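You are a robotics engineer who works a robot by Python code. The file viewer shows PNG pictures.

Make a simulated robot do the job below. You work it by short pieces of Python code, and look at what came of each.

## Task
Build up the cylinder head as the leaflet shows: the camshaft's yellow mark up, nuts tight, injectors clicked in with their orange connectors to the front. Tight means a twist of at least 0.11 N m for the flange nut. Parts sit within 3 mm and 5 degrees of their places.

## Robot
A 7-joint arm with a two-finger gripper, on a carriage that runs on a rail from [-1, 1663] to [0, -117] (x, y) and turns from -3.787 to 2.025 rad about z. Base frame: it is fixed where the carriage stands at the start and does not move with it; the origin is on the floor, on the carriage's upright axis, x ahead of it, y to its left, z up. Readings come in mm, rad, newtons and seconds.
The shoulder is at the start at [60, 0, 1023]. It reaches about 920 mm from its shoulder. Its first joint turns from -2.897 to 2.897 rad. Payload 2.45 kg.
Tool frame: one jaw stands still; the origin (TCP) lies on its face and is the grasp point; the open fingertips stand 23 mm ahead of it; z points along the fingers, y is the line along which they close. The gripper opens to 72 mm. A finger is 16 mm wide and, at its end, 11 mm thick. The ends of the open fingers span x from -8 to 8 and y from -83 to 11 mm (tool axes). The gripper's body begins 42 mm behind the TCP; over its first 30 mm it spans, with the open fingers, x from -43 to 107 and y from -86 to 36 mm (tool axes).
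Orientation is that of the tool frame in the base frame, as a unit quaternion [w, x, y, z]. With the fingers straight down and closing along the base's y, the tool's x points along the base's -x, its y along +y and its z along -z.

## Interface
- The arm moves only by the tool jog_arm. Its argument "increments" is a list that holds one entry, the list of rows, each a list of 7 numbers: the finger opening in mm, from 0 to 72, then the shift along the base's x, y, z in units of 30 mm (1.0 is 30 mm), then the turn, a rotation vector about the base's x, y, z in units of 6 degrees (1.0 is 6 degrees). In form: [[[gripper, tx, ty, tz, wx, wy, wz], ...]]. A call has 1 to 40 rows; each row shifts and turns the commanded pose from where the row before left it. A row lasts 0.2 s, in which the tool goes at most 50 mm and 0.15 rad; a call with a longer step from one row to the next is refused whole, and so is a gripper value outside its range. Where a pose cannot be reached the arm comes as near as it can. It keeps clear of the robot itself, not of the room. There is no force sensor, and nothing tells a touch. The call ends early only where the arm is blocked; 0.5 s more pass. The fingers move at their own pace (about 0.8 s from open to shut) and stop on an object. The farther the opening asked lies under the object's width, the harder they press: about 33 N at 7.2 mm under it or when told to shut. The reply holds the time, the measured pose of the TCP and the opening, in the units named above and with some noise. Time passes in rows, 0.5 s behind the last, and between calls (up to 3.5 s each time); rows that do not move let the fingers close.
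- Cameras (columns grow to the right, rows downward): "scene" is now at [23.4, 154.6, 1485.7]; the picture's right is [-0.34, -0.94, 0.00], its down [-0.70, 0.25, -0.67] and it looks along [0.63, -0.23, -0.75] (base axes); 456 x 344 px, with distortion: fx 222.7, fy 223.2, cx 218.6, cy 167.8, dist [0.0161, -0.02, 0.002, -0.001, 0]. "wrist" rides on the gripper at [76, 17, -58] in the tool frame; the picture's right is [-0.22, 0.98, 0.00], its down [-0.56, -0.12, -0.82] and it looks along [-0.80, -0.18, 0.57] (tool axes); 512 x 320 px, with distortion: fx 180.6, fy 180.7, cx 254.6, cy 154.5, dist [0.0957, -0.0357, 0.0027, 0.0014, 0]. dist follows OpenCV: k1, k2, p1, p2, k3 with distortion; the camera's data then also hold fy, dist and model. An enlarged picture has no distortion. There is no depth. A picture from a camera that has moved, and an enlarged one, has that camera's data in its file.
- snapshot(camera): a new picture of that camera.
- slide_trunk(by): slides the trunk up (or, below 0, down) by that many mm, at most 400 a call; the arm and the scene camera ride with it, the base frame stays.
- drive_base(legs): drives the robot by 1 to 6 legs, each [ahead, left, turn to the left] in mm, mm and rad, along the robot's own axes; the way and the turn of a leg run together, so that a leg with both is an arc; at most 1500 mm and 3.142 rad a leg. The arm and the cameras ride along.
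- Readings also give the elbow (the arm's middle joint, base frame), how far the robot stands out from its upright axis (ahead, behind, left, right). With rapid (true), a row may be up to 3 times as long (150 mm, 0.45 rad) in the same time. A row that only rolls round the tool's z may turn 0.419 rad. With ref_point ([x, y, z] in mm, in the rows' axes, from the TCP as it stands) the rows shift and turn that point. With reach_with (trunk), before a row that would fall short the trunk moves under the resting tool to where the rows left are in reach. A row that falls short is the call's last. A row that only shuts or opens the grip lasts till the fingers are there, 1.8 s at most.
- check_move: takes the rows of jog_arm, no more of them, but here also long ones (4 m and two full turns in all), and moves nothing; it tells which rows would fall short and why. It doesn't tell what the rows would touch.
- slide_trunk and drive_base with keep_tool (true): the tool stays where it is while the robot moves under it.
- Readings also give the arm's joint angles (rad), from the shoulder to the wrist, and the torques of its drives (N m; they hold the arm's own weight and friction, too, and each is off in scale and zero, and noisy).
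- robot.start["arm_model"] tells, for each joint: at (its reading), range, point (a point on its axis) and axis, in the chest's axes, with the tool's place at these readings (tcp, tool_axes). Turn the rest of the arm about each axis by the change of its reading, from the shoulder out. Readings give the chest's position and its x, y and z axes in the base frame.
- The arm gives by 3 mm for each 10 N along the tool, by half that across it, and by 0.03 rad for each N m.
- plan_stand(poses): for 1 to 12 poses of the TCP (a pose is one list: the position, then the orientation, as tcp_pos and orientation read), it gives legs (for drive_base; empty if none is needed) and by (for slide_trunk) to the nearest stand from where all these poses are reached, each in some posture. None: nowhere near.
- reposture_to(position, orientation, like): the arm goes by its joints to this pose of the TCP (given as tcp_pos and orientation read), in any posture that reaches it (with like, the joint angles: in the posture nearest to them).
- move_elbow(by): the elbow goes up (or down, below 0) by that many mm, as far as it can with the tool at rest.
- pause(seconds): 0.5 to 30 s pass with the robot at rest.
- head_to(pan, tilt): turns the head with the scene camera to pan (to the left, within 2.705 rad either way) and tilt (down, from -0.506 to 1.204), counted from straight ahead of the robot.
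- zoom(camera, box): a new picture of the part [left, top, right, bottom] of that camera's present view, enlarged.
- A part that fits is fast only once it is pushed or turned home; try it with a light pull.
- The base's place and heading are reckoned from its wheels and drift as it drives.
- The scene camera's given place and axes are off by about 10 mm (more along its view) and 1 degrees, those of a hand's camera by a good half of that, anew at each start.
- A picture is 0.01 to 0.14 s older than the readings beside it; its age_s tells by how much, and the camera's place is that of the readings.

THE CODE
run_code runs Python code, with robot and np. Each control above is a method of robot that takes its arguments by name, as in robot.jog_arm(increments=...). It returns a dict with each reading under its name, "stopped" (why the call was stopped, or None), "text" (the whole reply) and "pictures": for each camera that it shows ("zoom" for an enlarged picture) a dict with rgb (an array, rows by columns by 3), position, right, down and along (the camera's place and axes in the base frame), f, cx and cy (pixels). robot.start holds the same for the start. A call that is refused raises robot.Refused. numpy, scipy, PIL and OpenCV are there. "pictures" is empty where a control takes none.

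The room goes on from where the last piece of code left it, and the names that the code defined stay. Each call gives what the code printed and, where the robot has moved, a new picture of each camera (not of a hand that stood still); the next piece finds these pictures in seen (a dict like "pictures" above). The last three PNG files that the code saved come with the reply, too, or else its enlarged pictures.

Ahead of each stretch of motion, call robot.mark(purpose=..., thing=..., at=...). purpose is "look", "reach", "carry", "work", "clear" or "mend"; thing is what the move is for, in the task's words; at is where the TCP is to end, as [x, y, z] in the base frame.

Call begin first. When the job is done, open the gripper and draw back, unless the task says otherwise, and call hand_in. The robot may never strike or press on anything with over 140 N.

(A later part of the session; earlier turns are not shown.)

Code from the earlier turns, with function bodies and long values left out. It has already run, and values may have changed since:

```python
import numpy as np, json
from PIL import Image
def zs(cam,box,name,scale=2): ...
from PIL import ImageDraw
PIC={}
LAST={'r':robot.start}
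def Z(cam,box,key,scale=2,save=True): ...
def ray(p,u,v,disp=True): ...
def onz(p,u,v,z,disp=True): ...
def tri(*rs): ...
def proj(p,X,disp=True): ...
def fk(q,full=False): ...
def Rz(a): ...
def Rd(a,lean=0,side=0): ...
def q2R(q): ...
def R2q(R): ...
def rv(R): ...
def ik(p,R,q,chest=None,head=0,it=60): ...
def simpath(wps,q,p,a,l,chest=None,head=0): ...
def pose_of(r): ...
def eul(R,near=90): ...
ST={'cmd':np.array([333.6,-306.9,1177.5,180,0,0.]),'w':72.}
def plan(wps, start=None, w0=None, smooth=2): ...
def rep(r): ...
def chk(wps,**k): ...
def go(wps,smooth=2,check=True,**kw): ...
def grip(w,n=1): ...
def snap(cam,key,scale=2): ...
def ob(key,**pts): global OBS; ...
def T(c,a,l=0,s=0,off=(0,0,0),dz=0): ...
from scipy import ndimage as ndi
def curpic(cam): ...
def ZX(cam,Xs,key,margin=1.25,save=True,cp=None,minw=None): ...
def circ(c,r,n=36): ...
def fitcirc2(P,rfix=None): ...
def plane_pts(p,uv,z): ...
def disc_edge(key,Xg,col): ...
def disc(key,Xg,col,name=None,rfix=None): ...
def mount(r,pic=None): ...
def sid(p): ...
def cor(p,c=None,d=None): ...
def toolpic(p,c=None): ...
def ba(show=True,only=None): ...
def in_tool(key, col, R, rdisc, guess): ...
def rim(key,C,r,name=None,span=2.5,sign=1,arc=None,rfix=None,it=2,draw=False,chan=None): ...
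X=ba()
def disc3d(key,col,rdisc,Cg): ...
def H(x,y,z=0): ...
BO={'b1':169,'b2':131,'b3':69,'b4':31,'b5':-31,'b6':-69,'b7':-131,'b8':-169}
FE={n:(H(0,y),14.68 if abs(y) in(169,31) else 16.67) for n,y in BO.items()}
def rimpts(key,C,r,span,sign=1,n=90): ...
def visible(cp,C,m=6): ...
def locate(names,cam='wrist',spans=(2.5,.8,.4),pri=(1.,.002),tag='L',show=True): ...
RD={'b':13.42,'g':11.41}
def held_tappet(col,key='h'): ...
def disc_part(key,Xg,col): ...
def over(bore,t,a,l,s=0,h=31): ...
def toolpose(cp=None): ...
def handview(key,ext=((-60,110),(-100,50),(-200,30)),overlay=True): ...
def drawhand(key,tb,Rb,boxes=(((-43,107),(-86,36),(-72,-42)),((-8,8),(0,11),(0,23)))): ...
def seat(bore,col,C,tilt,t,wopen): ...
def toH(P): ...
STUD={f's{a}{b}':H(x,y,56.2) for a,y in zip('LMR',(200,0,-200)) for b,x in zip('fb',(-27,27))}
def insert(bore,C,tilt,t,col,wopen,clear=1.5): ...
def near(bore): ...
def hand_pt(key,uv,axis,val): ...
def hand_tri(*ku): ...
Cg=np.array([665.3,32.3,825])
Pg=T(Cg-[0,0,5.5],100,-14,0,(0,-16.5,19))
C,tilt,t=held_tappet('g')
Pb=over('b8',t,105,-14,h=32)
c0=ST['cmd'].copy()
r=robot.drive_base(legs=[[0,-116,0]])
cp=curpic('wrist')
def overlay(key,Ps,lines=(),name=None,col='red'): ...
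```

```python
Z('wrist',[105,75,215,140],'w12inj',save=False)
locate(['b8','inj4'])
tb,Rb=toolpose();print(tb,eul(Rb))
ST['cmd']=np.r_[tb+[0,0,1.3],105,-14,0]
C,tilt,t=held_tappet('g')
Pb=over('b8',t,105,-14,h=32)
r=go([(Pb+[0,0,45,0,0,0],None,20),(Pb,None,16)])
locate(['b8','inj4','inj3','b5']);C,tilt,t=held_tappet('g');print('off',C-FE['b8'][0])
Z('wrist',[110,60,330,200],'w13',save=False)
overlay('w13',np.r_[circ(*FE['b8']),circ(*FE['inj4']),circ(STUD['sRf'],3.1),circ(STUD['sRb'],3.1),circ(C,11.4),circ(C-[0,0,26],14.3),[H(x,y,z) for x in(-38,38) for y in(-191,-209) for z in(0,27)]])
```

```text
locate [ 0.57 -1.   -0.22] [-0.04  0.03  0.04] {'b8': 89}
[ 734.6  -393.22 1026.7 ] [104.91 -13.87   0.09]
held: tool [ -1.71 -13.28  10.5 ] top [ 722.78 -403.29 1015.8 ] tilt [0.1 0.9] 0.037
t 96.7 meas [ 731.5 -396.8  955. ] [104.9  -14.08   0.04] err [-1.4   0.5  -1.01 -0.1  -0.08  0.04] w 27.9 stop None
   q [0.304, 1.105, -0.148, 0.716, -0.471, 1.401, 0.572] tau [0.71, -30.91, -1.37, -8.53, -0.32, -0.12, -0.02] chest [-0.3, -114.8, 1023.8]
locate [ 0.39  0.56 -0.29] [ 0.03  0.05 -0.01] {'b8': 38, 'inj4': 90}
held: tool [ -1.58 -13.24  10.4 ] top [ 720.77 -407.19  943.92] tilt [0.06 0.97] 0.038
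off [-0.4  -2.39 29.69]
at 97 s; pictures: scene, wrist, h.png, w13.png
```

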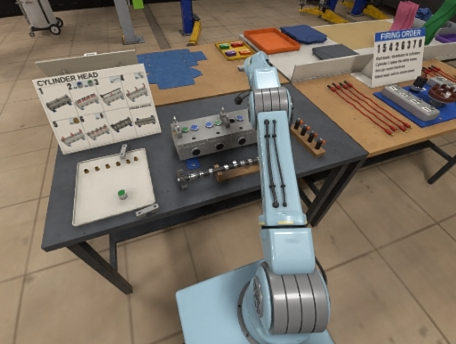

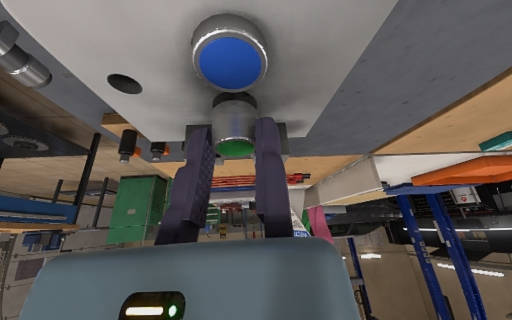

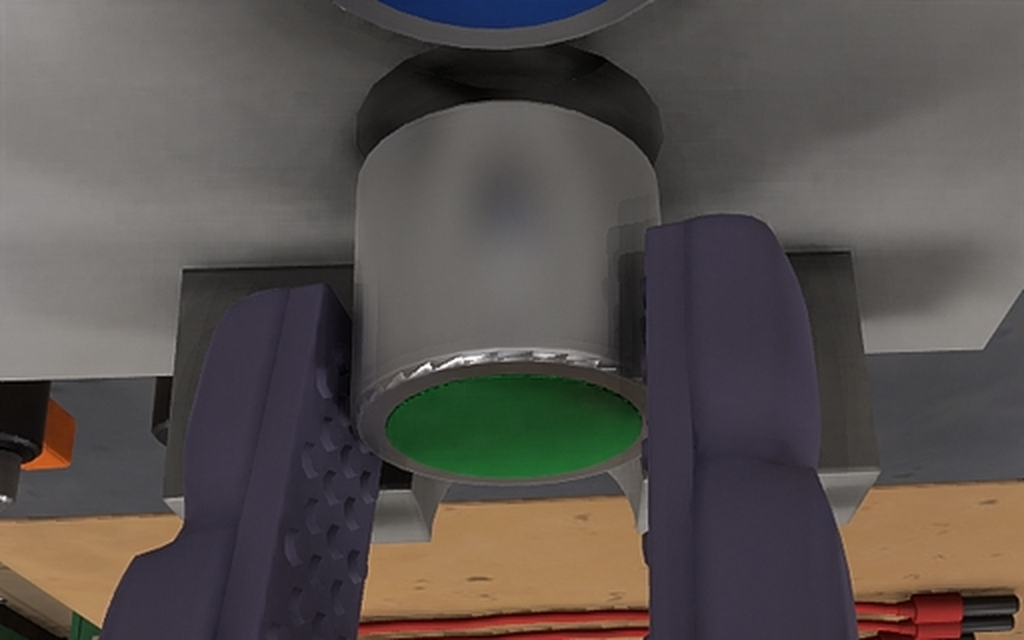

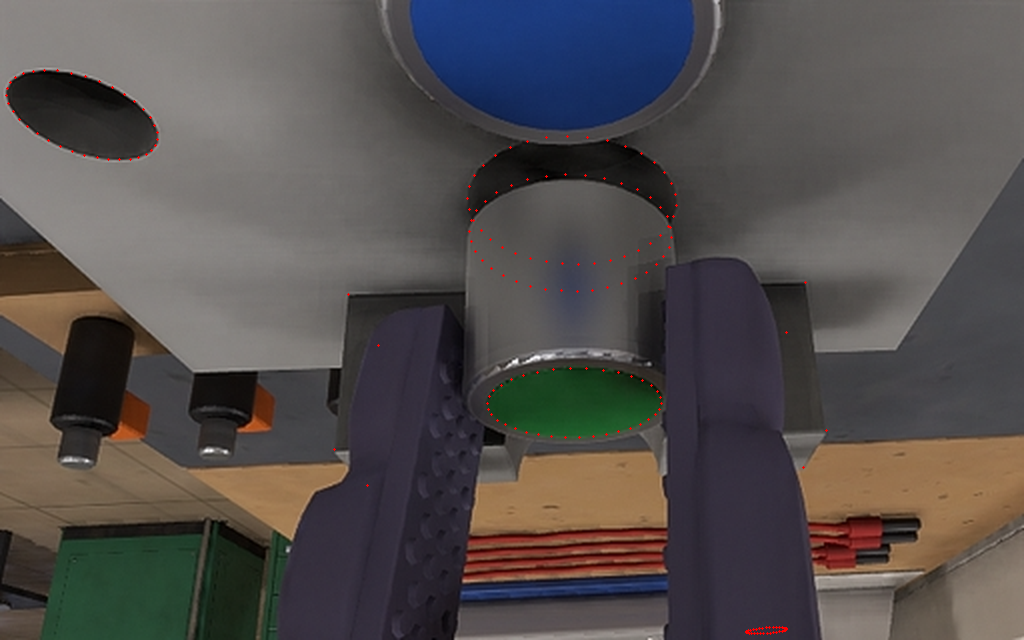

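```python
tb,Rb=toolpose();print('t from 3d fit',Rb.T@(C-tb))
p=cor('h')
def cyl_sil(key,uvL,uvR,r):
    p=cor(key);o,d1=ray(p,*uvL);_,d2=ray(p,*uvR)
    a=d1[:2]/np.linalg.norm(d1[:2]);b=d2[:2]/np.linalg.norm(d2[:2]);ang=np.arccos(a@b);m=(a+b)/np.linalg.norm(a+b)
    return o[:2]+m*r/np.sin(ang/2)
g=p['rgb'].astype(float).mean(2)
for row in (92,96,100):
    d=np.abs(np.diff(ndi.gaussian_filter1d(g[row],.7)))
    def pk(a,b):
        j=a+d[a:b].argmax();return j+.5+.5*(d[j-1]-d[j+1])/(d[j-1]-2*d[j]+d[j+1])
    L,Rr=pk(172,186),pk(322,336);print(L,Rr,[cyl_sil('h',(2*L+.5,2*row+.5),(2*Rr+.5,2*row+.5),r_)-FE['b8'][0][:2] for r_ in (14.2,14.3,14.4,14.5)])
Image.fromarray(p['rgb'][10:130,160:350]).resize((950,600),Image.BICUBIC).save('a.png')
# true radius from a tappet of known place
p=cor('w2G1');overlay('w2G1',np.r_[circ(X['G1']-[0,0,1.5],14.4,60),circ(X['G1']-[0,0,25],14.4,60)],name='b')
p=cor('w11');overlay('w11',np.r_[circ([662.29,-13.57,826-1.5],14.4,60)],name='c')
```

```text
t from 3d fit [ -3.88 -14.01  12.21]
178.12188653236856 328.3641333833083 [array([-0.37, -0.1 ]), array([-0.4, -0.8]), array([-0.44, -1.51]), array([-0.47, -2.21])]
177.71945147439948 328.8638575591228 [array([-0.36,  0.22]), array([-0.39, -0.49]), array([-0.43, -1.19]), array([-0.46, -1.9 ])]
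177.57697889691676 329.2588163744351 [array([-0.35,  0.29]), array([-0.38, -0.41]), array([-0.41, -1.11]), array([-0.44, -1.82])]
at 97 s; pictures: a.png, b.png, c.png
```

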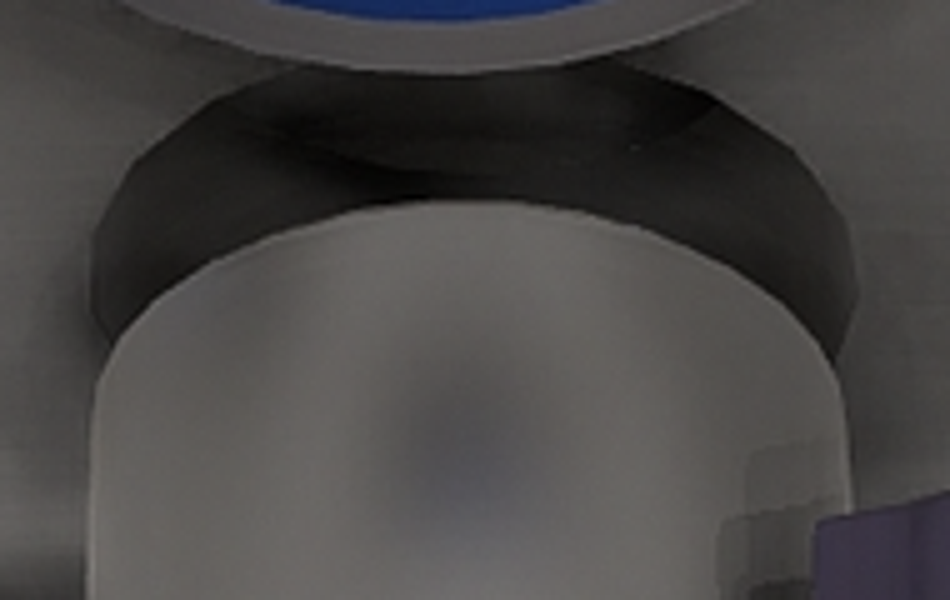

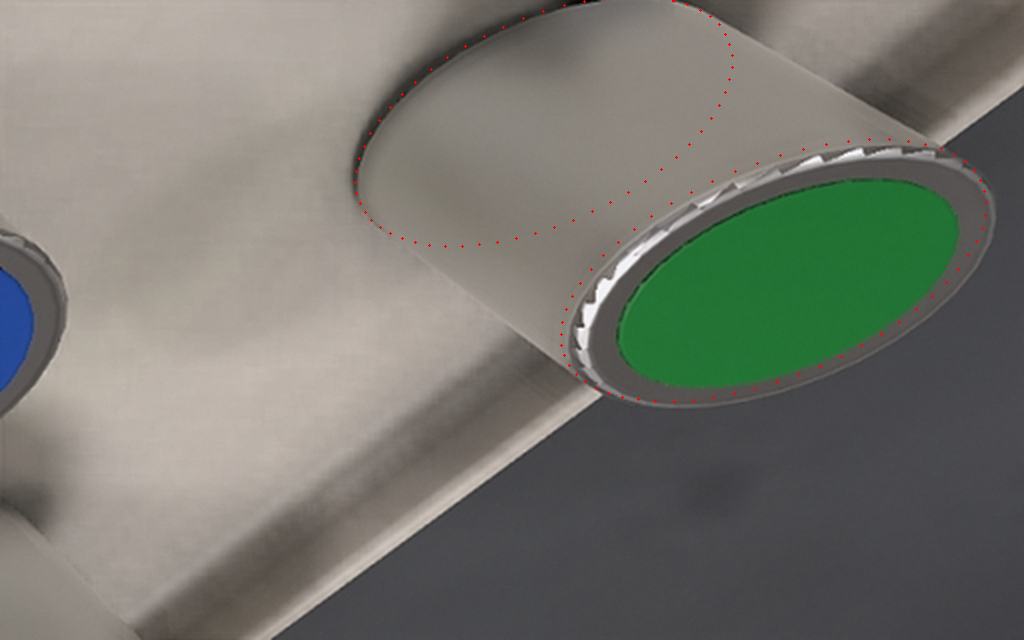

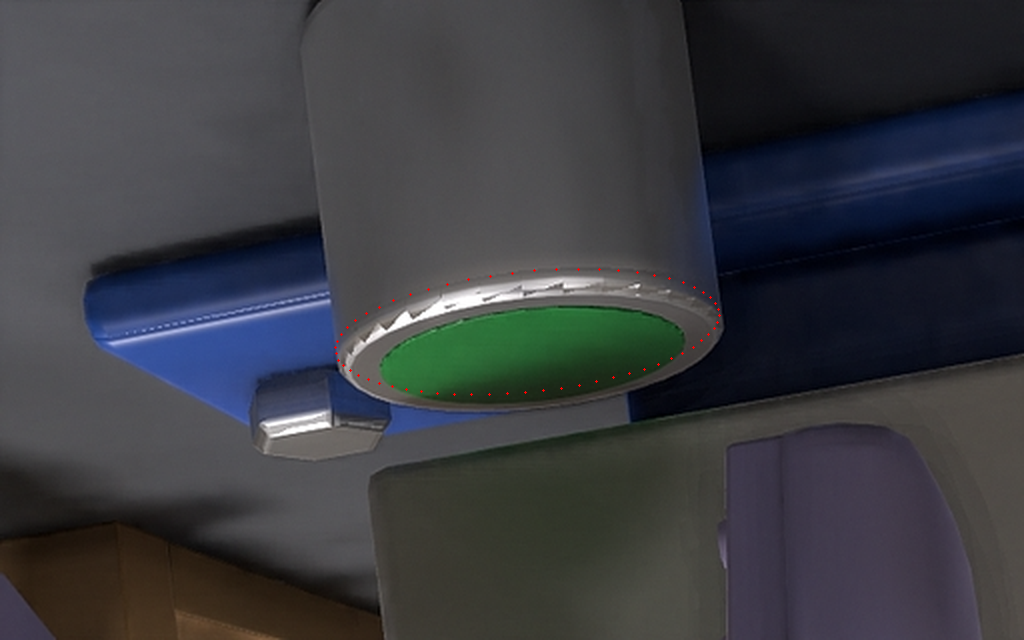

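```python
def held_tappet(col,key='h'):
    Z('wrist',[180,85,290,180],key)
    t,C,_=in_tool(key,col,None,RD[col],(2,-16 if col=='b' else -14,12))
    C,tilt,e=disc3d(key,col,RD[col],C);tb,Rb=toolpose(PIC[key]);t=Rb.T@(C-tb)
    print('held: tool',t,'top',C,'tilt',tilt,round(e,3));return C,tilt,t
C,tilt,t=held_tappet('g');C[1]=FE['b8'][0][1]-2.1
seat('b8','g',C,tilt*0,t,38)
c0=ST['cmd'].copy();ty=Rd(*c0[3:])[:,1]
Pg=T(X['G3']+[.5,.3,-5.5],90,0,0,(0,-17,18.5));print(Pg)
robot.mark(purpose='reach',thing='green tappet',at=list(Pg[:3]))
r=go([(c0+[*(ty[:2]*1.5),10,0,0,0],38,12),(c0+[-5,10,78,0,0,0],38,30),([620,90,1010,90,0,0],44,48),(Pg+[0,0,45,0,0,0],44,42),(Pg,44,14)],smooth=2)
C,tilt,t=held_tappet('g')
handview('hv7')
```

```text
held: tool [ -3.86 -14.    12.2 ] top [ 720.77 -407.17  943.93] tilt [0.05 0.97] 0.039
t 98.3 meas [ 732.3 -395.5  940.6] [104.9  -13.92   0.02] err [-1.   -0.3  -0.56 -0.1   0.08  0.02] w 27.9 stop None
   q [0.3, 1.117, -0.147, 0.737, -0.459, 1.361, 0.597] tau [0.52, -30.55, -1.09, -8.7, -0.46, 0.0, -0.04] chest [-0.3, -114.9, 1023.8]
lowered [0.39 2.1 ] -14.847484860272523
locate [ 0.32 -0.48 -0.1 ] [-0.03  0.03  0.02] {'inj4': 90}
held: tool [ -3.9  -14.01  12.24] top [ 721.24 -405.66  928.6 ] tilt [0.02 0.94] 0.036
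off [ 0.07 -0.86 14.37]
t 98.9 meas [ 732.3 -395.4  941. ] [104.9  -13.92   0.02] err [-1.   -0.2  -0.16 -0.1   0.08  0.02] w 37.7 stop None
   q [0.3, 1.115, -0.147, 0.737, -0.459, 1.361, 0.595] tau [0.96, -29.75, -0.58, -7.93, -0.35, -0.04, -0.03] chest [-0.4, -114.8, 1023.8]
locate [ 0.28 -0.48 -0.13] [-0.04  0.02  0.02] {'inj4': 90}
held: tool [ -2.35 -14.48  19.38] top [ 720.84 -405.91  921.7 ] tilt [-0.25  0.57] 0.032
seated at [-0.33 -1.11  7.47]
[577.42 215.26 841.77  90.     0.     0.  ]
t 104.4 meas [576.8 214.4 843.3] [89.92  0.08  0.08] err [-0.62 -0.86  1.53 -0.08  0.08  0.08] w 43.8 stop None
   q [-0.616, 0.965, -0.091, 1.386, -0.138, 0.927, 1.819] tau [1.18, -26.14, -0.72, -7.14, -0.01, 0.21, 0.02] chest [-0.4, -114.9, 1023.7]
held: tool [ -0.28 -17.14  12.9 ] top [559.93 215.51 829.67] tilt [0.17 0.43] 0.023
at 104 s; pictures: scene, wrist, h.png, hv7.png
```

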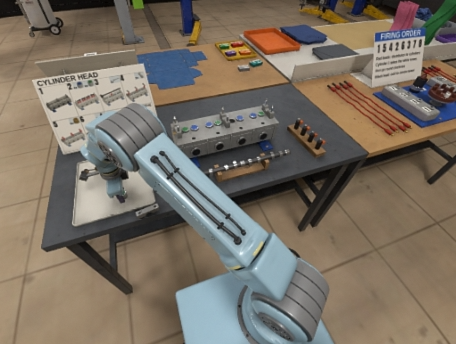

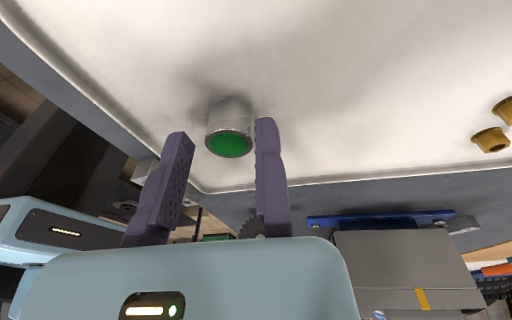

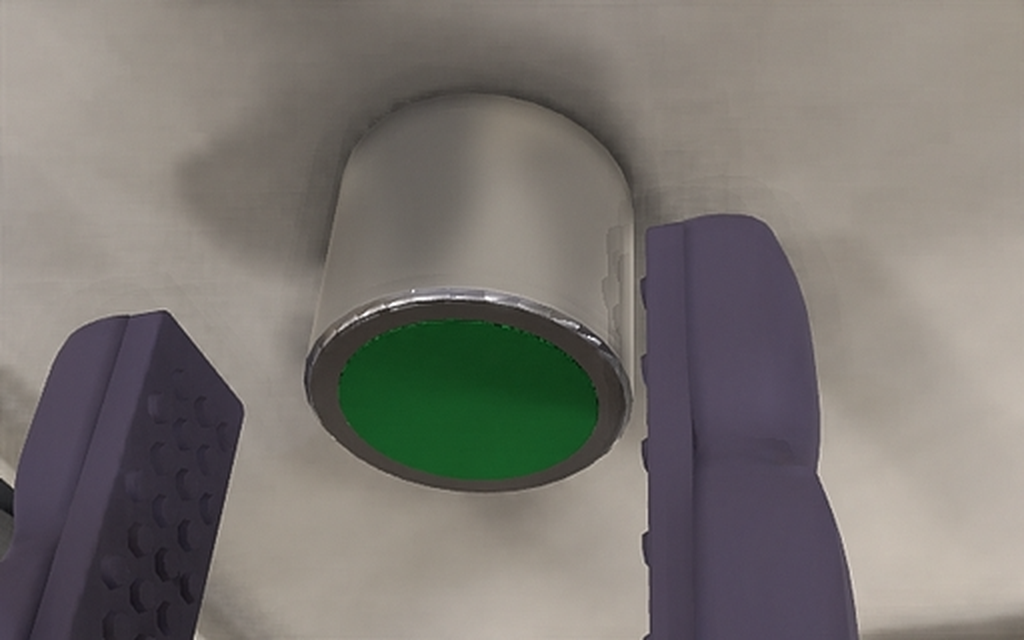

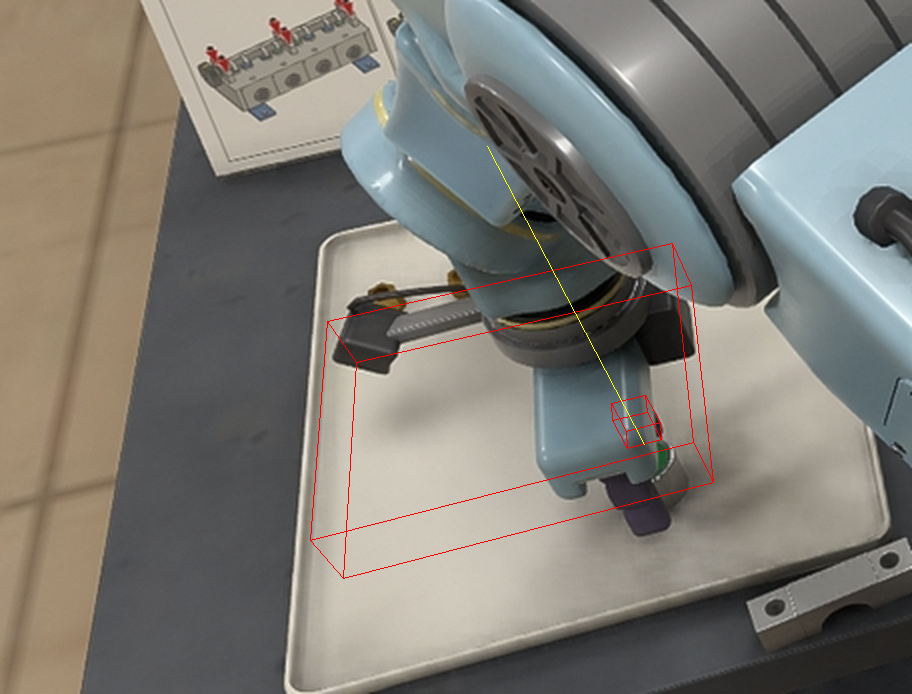

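```python
Z('scene',[168,128,298,205],'s8cam',save=False);Z('scene',[170,148,240,198],'s8camL',save=False);Z('scene',[228,135,298,185],'s8camR',save=False);Z('scene',[272,108,342,162],'s8inj',save=False)
for k,v in STUD.items(): FE[k]=(v,3.1)
def rimpts(key,C,r,span,sign=1,n=90):
    p=cor(key);g=ndi.gaussian_filter(p['rgb'].astype(float).mean(2),.8)
    if r<3.5: span=min(span,.8)
    t=np.linspace(0,2*np.pi,n,endpoint=False);rs=np.arange(r-span,r+span,.02)
    Pn=np.stack([C[0]+np.outer(np.cos(t),rs),C[1]+np.outer(np.sin(t),rs),np.full((len(t),len(rs)),C[2])],-1)
    uv=proj(p,Pn.reshape(-1,3),False)
    I=ndi.map_coordinates(g,[uv[:,1],uv[:,0]],order=1,cval=np.nan).reshape(len(t),-1)
    ok=~np.isnan(I).any(1);D=sign*ndi.gaussian_filter1d(np.nan_to_num(I),4,axis=1,order=1,mode='nearest')
    if r<3.5: D=np.abs(D)
    j=D.argmax(1);st=D.max(1);ok&=(st>.25)&(j>1)&(j<len(rs)-2)
    return uv.reshape(len(t),-1,2)[np.arange(len(t)),j][ok]
grip(23)
C,tilt,t=held_tappet('g')
Pb=over('b5',t,90,0,h=32);print(Pb)
robot.mark(purpose='carry',thing='green tappet',at=list(Pb[:3]-[0,0,15]))
c0=ST['cmd'].copy()
r=go([(c0+[0,0,45,0,0,0],None,25),([640,60,1025,90,0,0],None,48),(Pb+[-5,15,75,0,0,0],None,48),(Pb+[0,0,50,0,0,0],None,25),(Pb,None,16)],smooth=2)
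locate(['inj3','inj4','sMf','sMb'],spans=(2.5,.8,.6,.4));C,tilt,t=held_tappet('g');print('off',C-FE['b5'][0])
Z('wrist',[110,60,330,200],'w14',save=False)
overlay('w14',np.r_[circ(*FE['b5']),circ(*FE['inj3']),circ(STUD['sMf'],3.1),circ(STUD['sMb'],3.1),circ(C,11.4),[H(x,y,z) for x in(-38,38) for y in(9,-9) for z in(0,27)]])
```

```text
t 105.8 meas [576.7 214.5 843.2] [89.92  0.08  0.08] err [-0.72 -0.76  1.43 -0.08  0.08  0.08] w 27.7 stop None
   q [-0.616, 0.965, -0.091, 1.386, -0.138, 0.927, 1.819] tau [1.27, -26.7, -0.53, -6.87, -0.05, 0.13, -0.03] chest [-0.4, -114.8, 1023.7]
held: tool [ -0.64 -13.95  12.91] top [563.11 215.24 829.66] tilt [0.08 0.68] 0.03
[ 734.87 -266.16  959.14   90.      0.      0.  ]
t 110.4 meas [ 734.  -266.2  960.3] [89.92  0.08  0.08] err [-0.87 -0.04  1.16 -0.08  0.08  0.08] w 27.7 stop None
   q [0.178, 1.044, -0.127, 0.819, -0.33, 1.531, 0.848] tau [0.7, -28.32, -1.04, -8.23, -0.19, 0.24, 0.0] chest [-0.4, -114.8, 1024.0]
locate [ 0.45  0.63 -1.05] [-0.11  0.05 -0.19] {'inj3': 90, 'inj4': 86, 'sMf': 47, 'sMb': 44}
held: tool [ -1.08 -14.15  13.24] top [ 720.47 -267.86  945.7 ] tilt [0.04 1.2 ] 0.03
off [-0.45 -1.06 31.47]
at 110 s; pictures: scene, wrist, h.png, w14.png
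```

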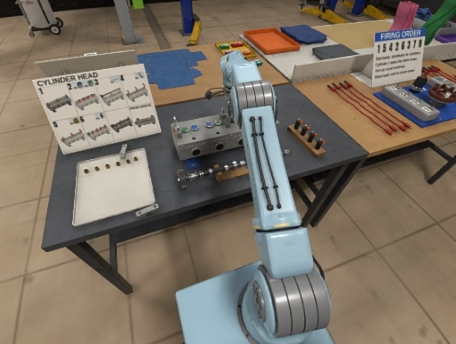

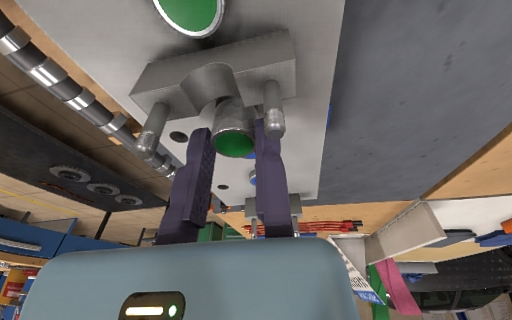

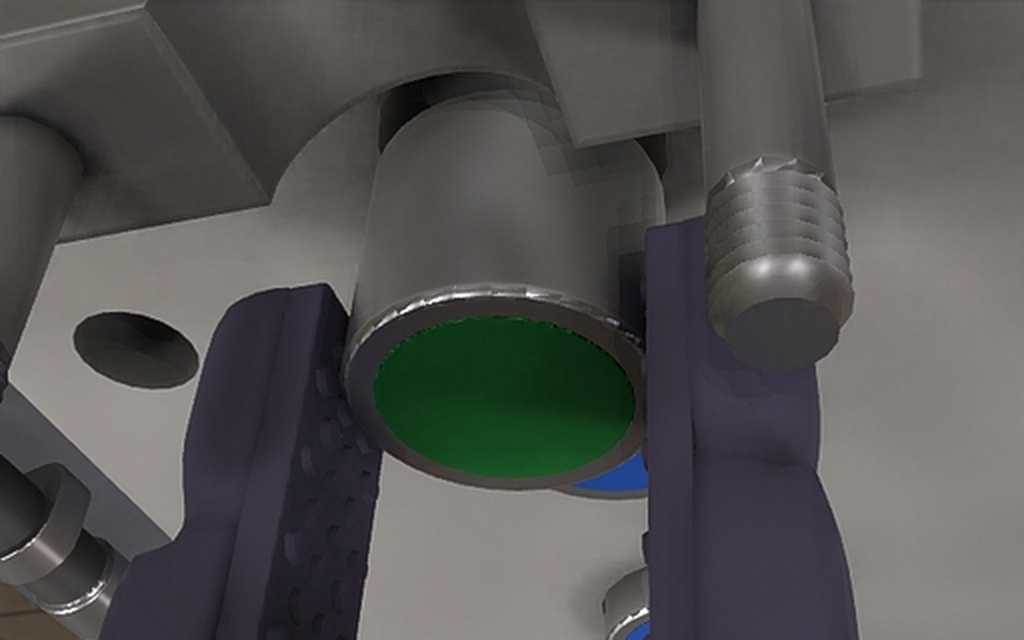

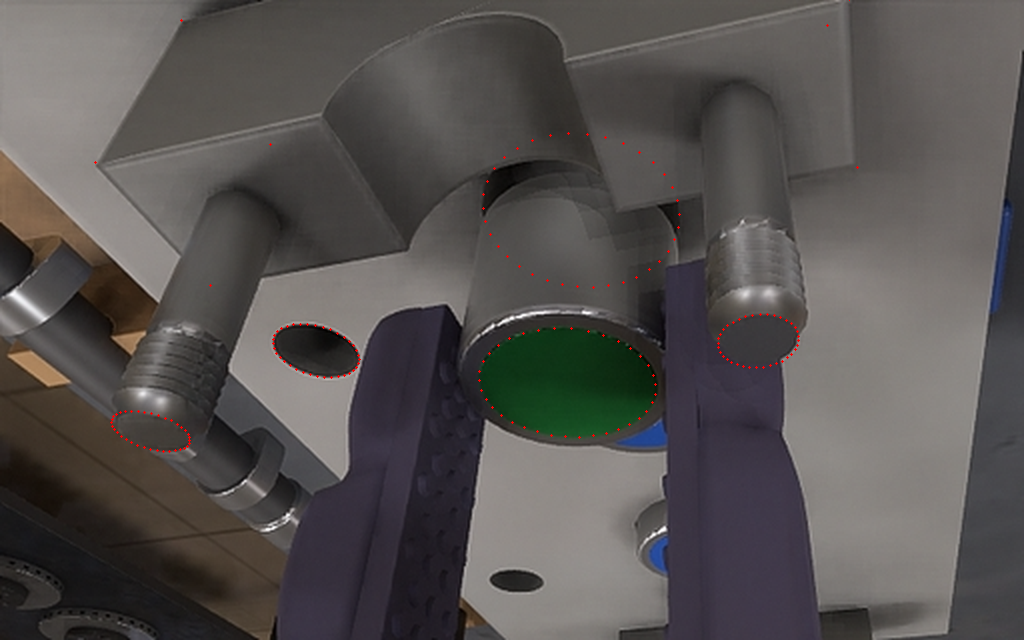

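```python
def near(bore): return ['inj3','inj4']
C[1]+=.2
seat('b5','g',C,tilt*0,t,38)
for k,n in (('s8cam','a'),('s8camL','b'),('s8camR','c')): overlay(k,[],name=n)
```

```text
t 112.1 meas [ 734.3 -266.7  939.9] [90.    0.08  0.08] err [-1.02 -1.4   0.97 -0.    0.08  0.08] w 27.7 stop None
   q [0.178, 1.061, -0.124, 0.843, -0.311, 1.477, 0.869] tau [0.72, -29.91, -0.37, -8.1, -0.04, 0.2, 0.04] chest [-0.3, -114.8, 1024.0]
lowered [0.45 0.86] -20.20544877014758
locate [-0.07 -0.42 -1.  ] [-0.01  0.14  0.04] {'inj3': 90, 'inj4': 80}
held: tool [ -0.85 -13.96  12.98] top [ 720.96 -266.95  925.52] tilt [0.24 1.  ] 0.037
off [ 0.04 -0.15 11.29]
t 112.7 meas [ 734.3 -266.6  940. ] [89.92  0.08  0.08] err [-1.02 -1.3   1.07 -0.08  0.08  0.08] w 37.5 stop None
   q [0.178, 1.061, -0.126, 0.843, -0.311, 1.477, 0.869] tau [1.1, -29.18, -0.07, -7.99, -0.05, 0.27, 0.03] chest [-0.4, -114.8, 1024.0]
locate [ 0.26 -0.45 -0.82] [ 0.06  0.07 -0.01] {'inj3': 39, 'inj4': 87}
held: tool [ -0.92 -14.46  16.86] top [ 720.68 -266.93  921.83] tilt [0.04 0.17] 0.051
seated at [-0.25 -0.13  7.6 ]
at 113 s; pictures: scene, wrist, a.png, b.png, c.png
```

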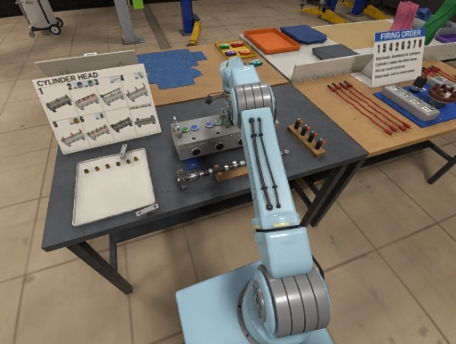

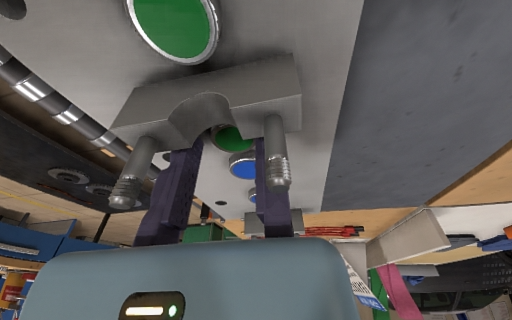

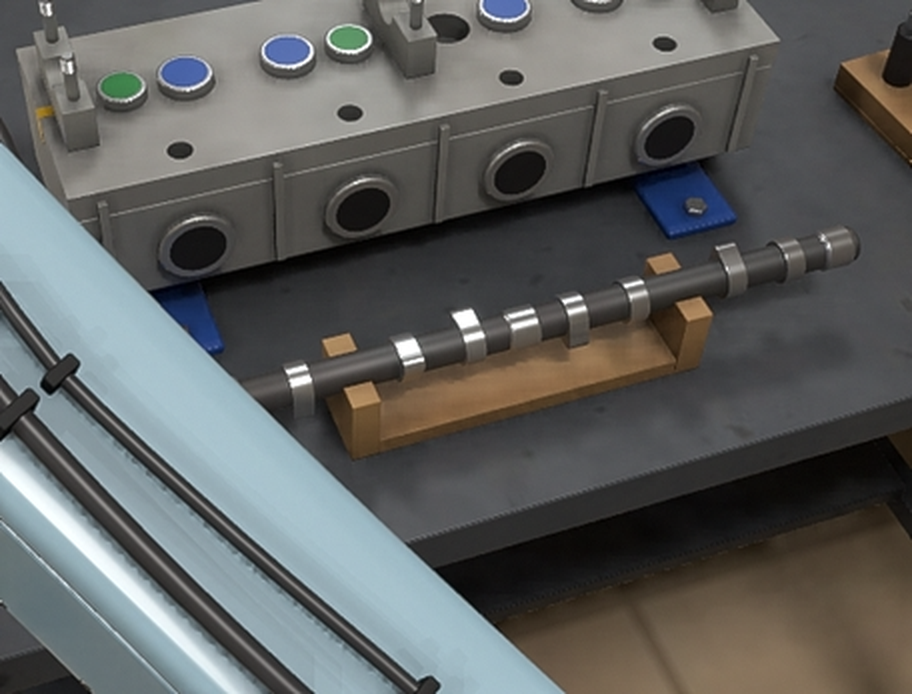

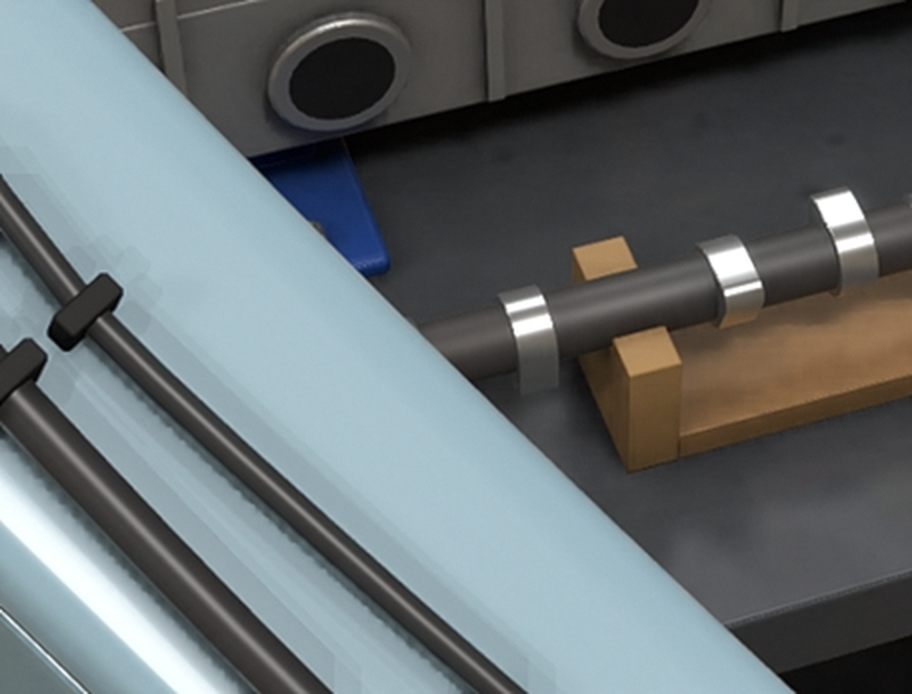

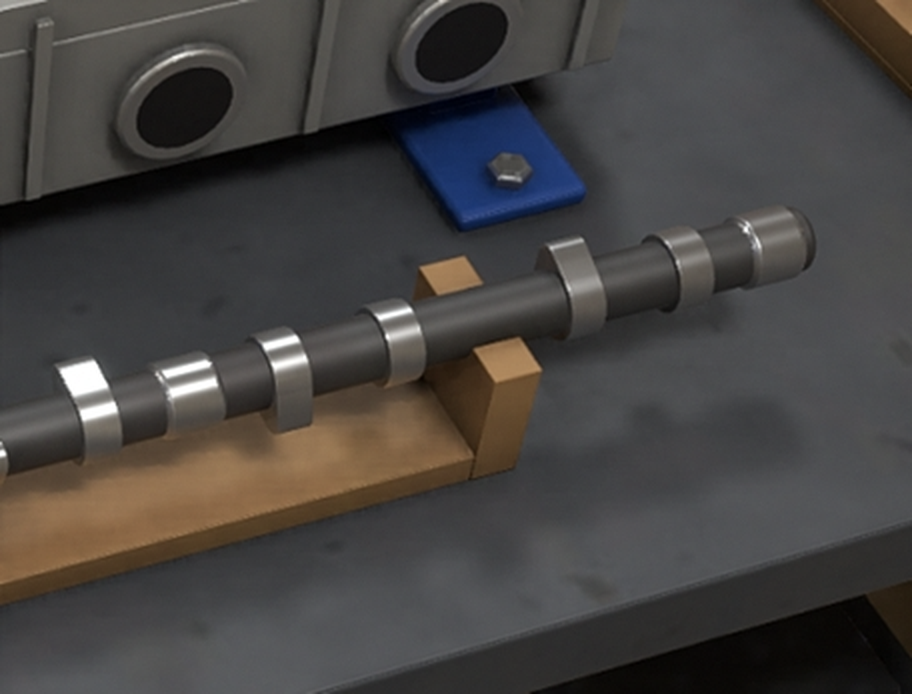

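```python
def on_axis(key,uv,x=538.7,z=844.6):
    o,d=ray(cor(key),*uv);return tri((o,d),(np.array([x,0,z]),np.array([0,1.,0])))
print('right journal',tri(ray(cor('s8camR'),771,247),ray(cor('w0head'),87,131),ray(cor('s0head'),843,422),ray(cor('w0inj'),820,168)))
print('mid journal',tri(ray(cor('s8camR'),191,393),ray(cor('w0head'),497,54),ray(cor('s0head'),546,499)))
print('left journal',tri(ray(cor('s0head'),226,581),ray(cor('w0tray'),452,272)))
print('hub',tri(ray(cor('w1gear'),256,210),ray(cor('w7gear'),535,398),ray(cor('w11gear'),320,325)))
a_=tri(ray(cor('w1gear'),340,248),ray(cor('w7gear'),695,342),ray(cor('w11gear'),465,315))[0];b_=tri(ray(cor('w1gear'),455,255),ray(cor('w7gear'),861,243),ray(cor('w11gear'),598,298))[0];print(a_,b_)
for k,uv in [('w11gear',(465,315)),('w11gear',(598,298)),('w11gear',(716,303))]:
    o,d=ray(cor(k),*uv);print(o+d*(6.3-o[1])/d[1],o+d*(577.3-o[0])/d[0])
def ring(y,r,x=538.7,z=844.6,n=40):
    t=np.linspace(0,2*np.pi,n);return np.c_[x+r*np.cos(t),y+0*t,z+r*np.sin(t)]
def cammodel(y0=-235.8,x=538.7,z=844.6):
    L=[]
    for yy in BO.values(): L+=[ring(y0+yy+6,12.5,x,z),ring(y0+yy-6,12.5,x,z)]
    for yy in (200,0,-200): L+=[ring(y0+yy+9,12,x,z),ring(y0+yy-9,12,x,z)]
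    return L
overlay('s8camR',[],cammodel(),name='a');overlay('w0tray',[],cammodel(),name='b');overlay('s0head',[],cammodel(),name='c')
```

```text
right journal (array([ 533.67, -444.24,  848.04]), [0.61, 0.21, 0.46, 0.34])
mid journal (array([ 534.27, -242.65,  848.18]), [1.39, 0.41, 1.15])
left journal (array([533.66, -43.44, 849.46]), [0.33, 0.33])
hub (array([538.82,  13.33, 845.13]), [0.36, 0.47, 0.38])
[555.12   6.89 845.6 ] [577.17   6.85 846.08]
[554.19   6.3  845.96] [577.3   24.82 849.58]
[576.5    6.3  846.57] [577.3    7.06 846.71]
[594.94   6.3  849.76] [577.3  -13.47 846.56]
at 113 s; pictures: a.png, b.png, c.png
```

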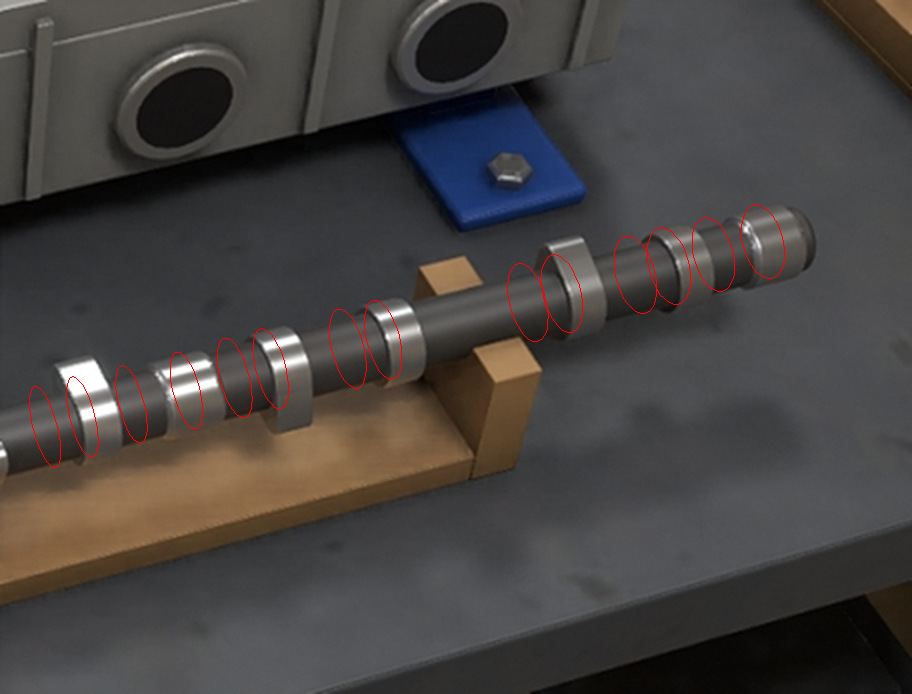

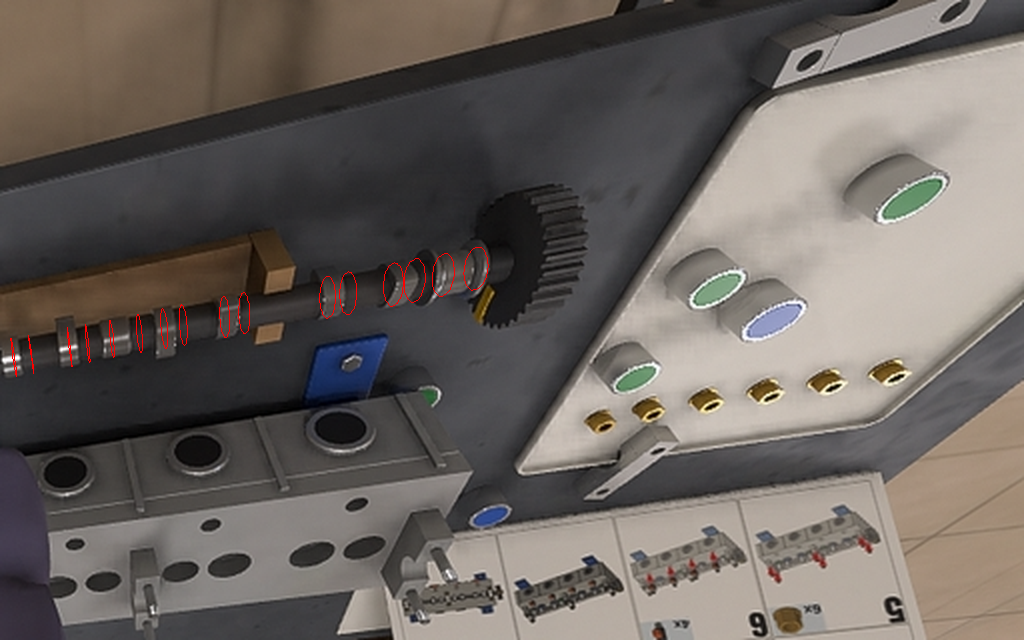

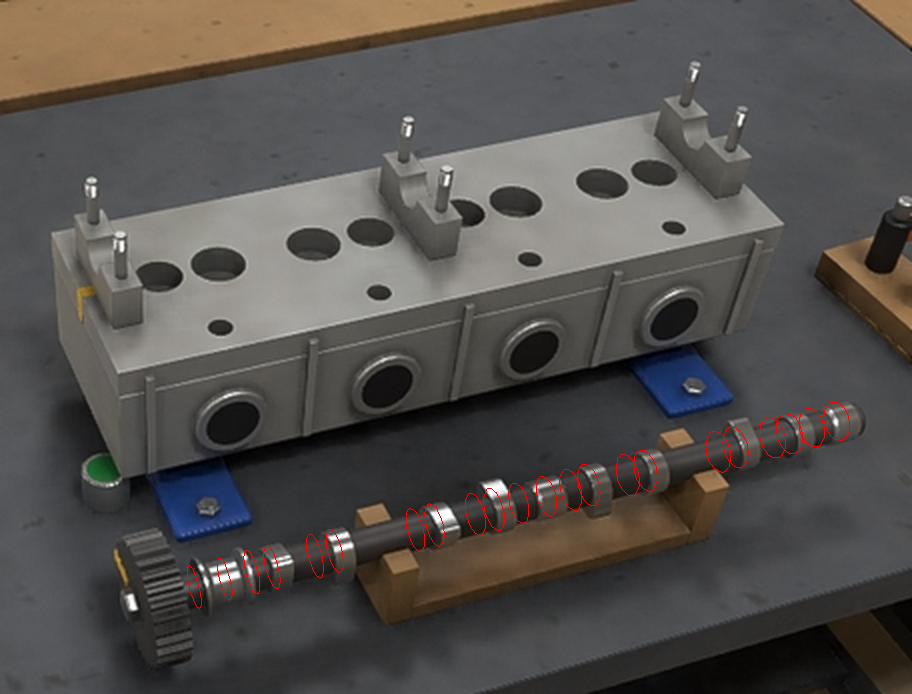

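```python
def cammodel(y0=-235.8,x=538.7,z=844.8,extra=True):
    L=[]
    for yy in BO.values(): L+=[ring(y0+yy+6,13,x,z),ring(y0+yy-6,13,x,z)]
    for yy in (200,0,-200): L+=[ring(y0+yy+10,12,x,z),ring(y0+yy-10,12,x,z)]
    L+=[np.array([[x,y0+260,z],[x,y0-215,z]]),ring(y0+252,38,x,z),ring(y0+232,38,x,z)]
    return L
overlay('s8camR',[],cammodel(-245.8),name='a');overlay('w1gear',[],cammodel(-245.8),name='b');overlay('s8camL',[],cammodel(-245.8),name='c')
for k,uv in [('s8cam',(340,343)),('s8cam',(362,393)),('s8cam',(661,263)),('s8cam',(693,308))]: print([onz(cor(k),*uv,z) for z in(840,845)])
print(tri(ray(cor('s8cam'),362,393),ray(cor('w0head'),716,-8)), tri(ray(cor('s8cam'),340,343),ray(cor('w0head'),715,50)),tri(ray(cor('s8cam'),661,263),ray(cor('w0head'),294,128)),tri(ray(cor('s8cam'),693,308),ray(cor('w0head'),278,63)))
```

```text
[array([ 562.61, -145.38,  840.  ]), array([ 558.39, -143.88,  845.  ])]
[array([ 524.25, -144.79,  840.  ]), array([ 520.33, -143.3 ,  845.  ])]
[array([ 561.71, -344.85,  840.  ]), array([ 557.49, -341.83,  845.  ])]
[array([ 523.12, -345.78,  840.  ]), array([ 519.2 , -342.75,  845.  ])]
(array([ 528.13, -145.3 ,  838.98]), [2.43, 2.43]) (array([ 556.28, -143.23,  847.06]), [0.28, 0.28]) (array([ 559.44, -343.32,  842.48]), [0.13, 0.13]) (array([ 519.16, -342.89,  844.71]), [0.21, 0.21])
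at 113 s; pictures: a.png, b.png, c.png
```

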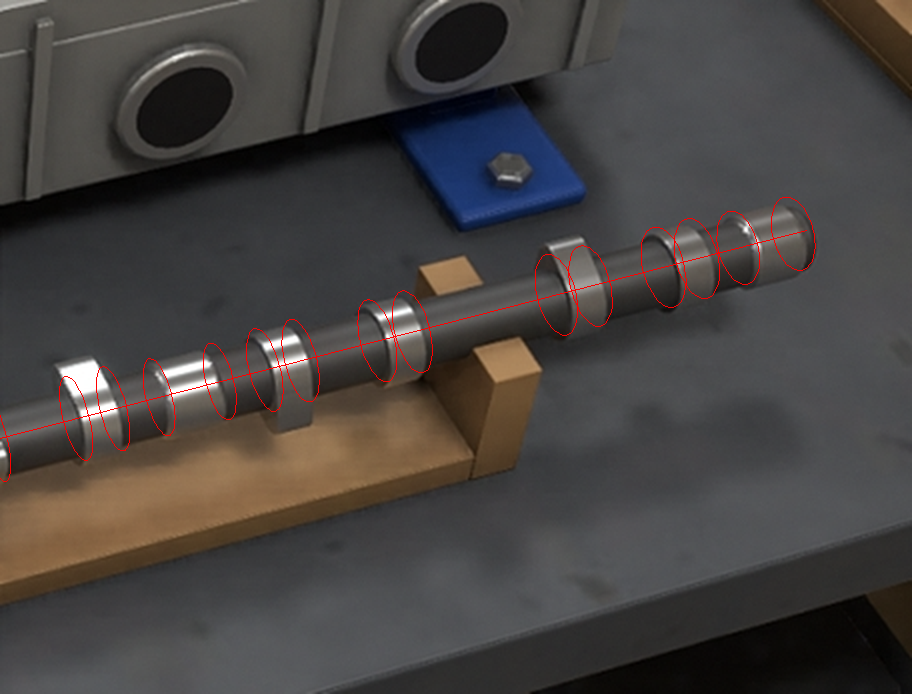

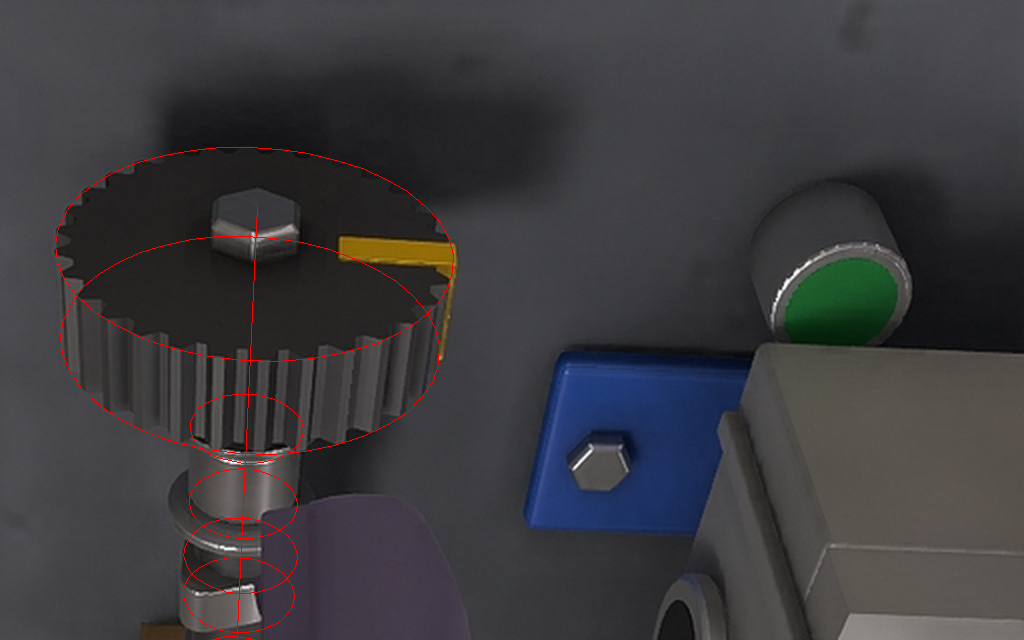

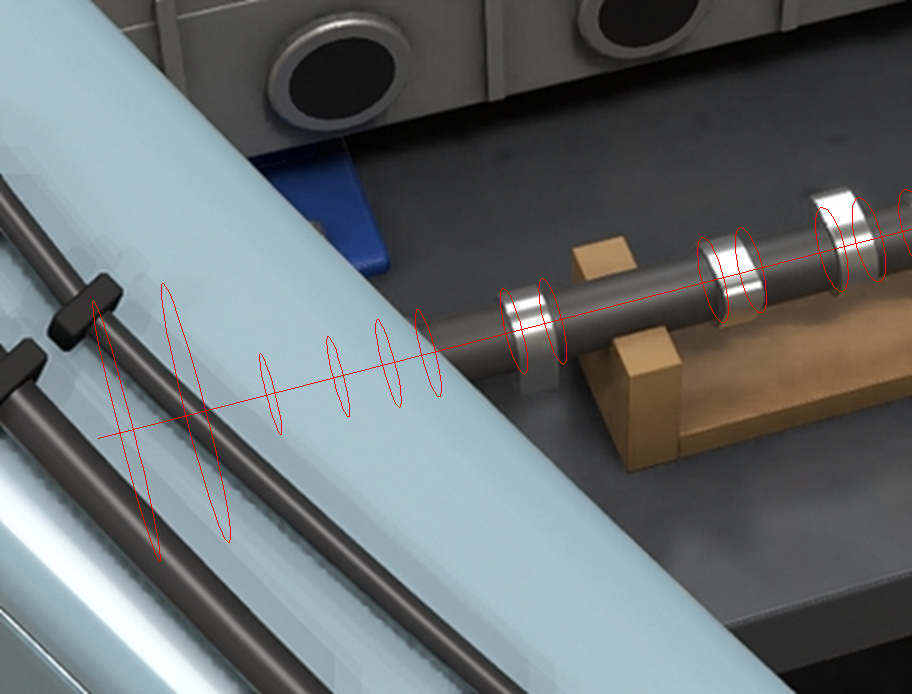

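```python
c0=ST['cmd'].copy();ty=Rd(*c0[3:])[:,1]
CS=np.array([538.5,-161,844.4])
Pg=T(CS,90,-27,0,(0,-12,13));Pg[3:]=[90,0,27]
def Tx(c,phi,off=(0,-9.4,13),a=90):   # phi>0: fingers point outward (+x)
    return T(c,a,0,-phi,off)
print(Rd(90,0,-20)[:,2])
Pg=Tx(CS,-27,(0,-12,13));az=Rd(*Pg[3:])[:,2];print(Pg,az)
robot.mark(purpose='reach',thing='camshaft',at=list(Pg[:3]))
wps=[(c0+[*(ty[:2]*1.5),10,0,0,0],38,12),(c0+[0,0,78,0,0,0],38,30),([640,-185,1000,90,0,15],34,40),(Pg+[*(-az*75),0,0,0],34,35),(Pg+[*(-az*40),0,0,0],34,20)]
print(chk(wps))
```

```text
[ 0.34 -0.   -0.94]
[ 555.09 -161.    850.54   90.      0.     27.  ] [-0.45  0.   -0.89]
('every row is in reach', 14)
at 113 s; pictures: scene, wrist
```

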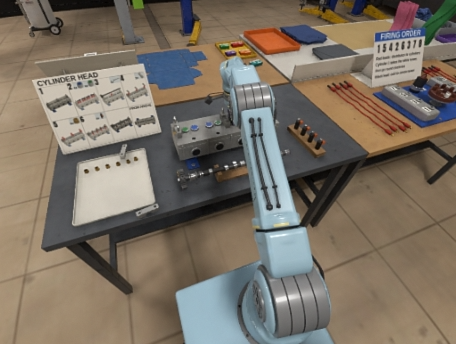

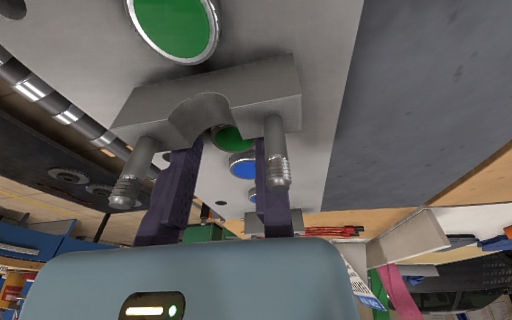

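```python
r=go(wps)
snap('wrist','w15')
cp=curpic('wrist');ZX('wrist',np.array([[538.5+dx,y,844+dz] for dx in(-25,25) for y in(-130,-225) for dz in(-10,10)]),'w15z',cp=cp,save=False)
def cammodel(y0=-235.8,x=538.5,z=844.4,dx=0,dz=0):
    L=[];f=lambda yy,r:ring(y0+yy,r,x+dx*yy,z+dz*yy)
    for yy in BO.values(): L+=[f(yy+5.5,12),f(yy-5.5,12)]
    for yy in (200,0,-200): L+=[f(yy+9,12),f(yy-9,12)]
    L+=[f(252,38),f(232,38),f(84,10),f(50,10)]
    return L
overlay('w15z',[],cammodel(-245.3)+[np.array([[x,-151.5,844] for x in (510,567)]),np.array([[x,-135.5,844] for x in (510,567)])])
handview('hv8')
```

```text
t 116.0 meas [ 572.6 -160.6  886.2] [89.92 -0.02 27.15] err [-0.65  0.4   0.02 -0.08 -0.02  0.15] w 33.8 stop None
   q [-0.005, 0.897, -0.145, 1.461, -0.37, 1.497, 0.99] tau [0.67, -24.62, -0.75, -5.78, -0.08, 0.47, 0.03] chest [-1.2, -113.2, 1025.3]
at 116 s; pictures: scene, wrist, w15.png, w15z.png, hv8.png
```

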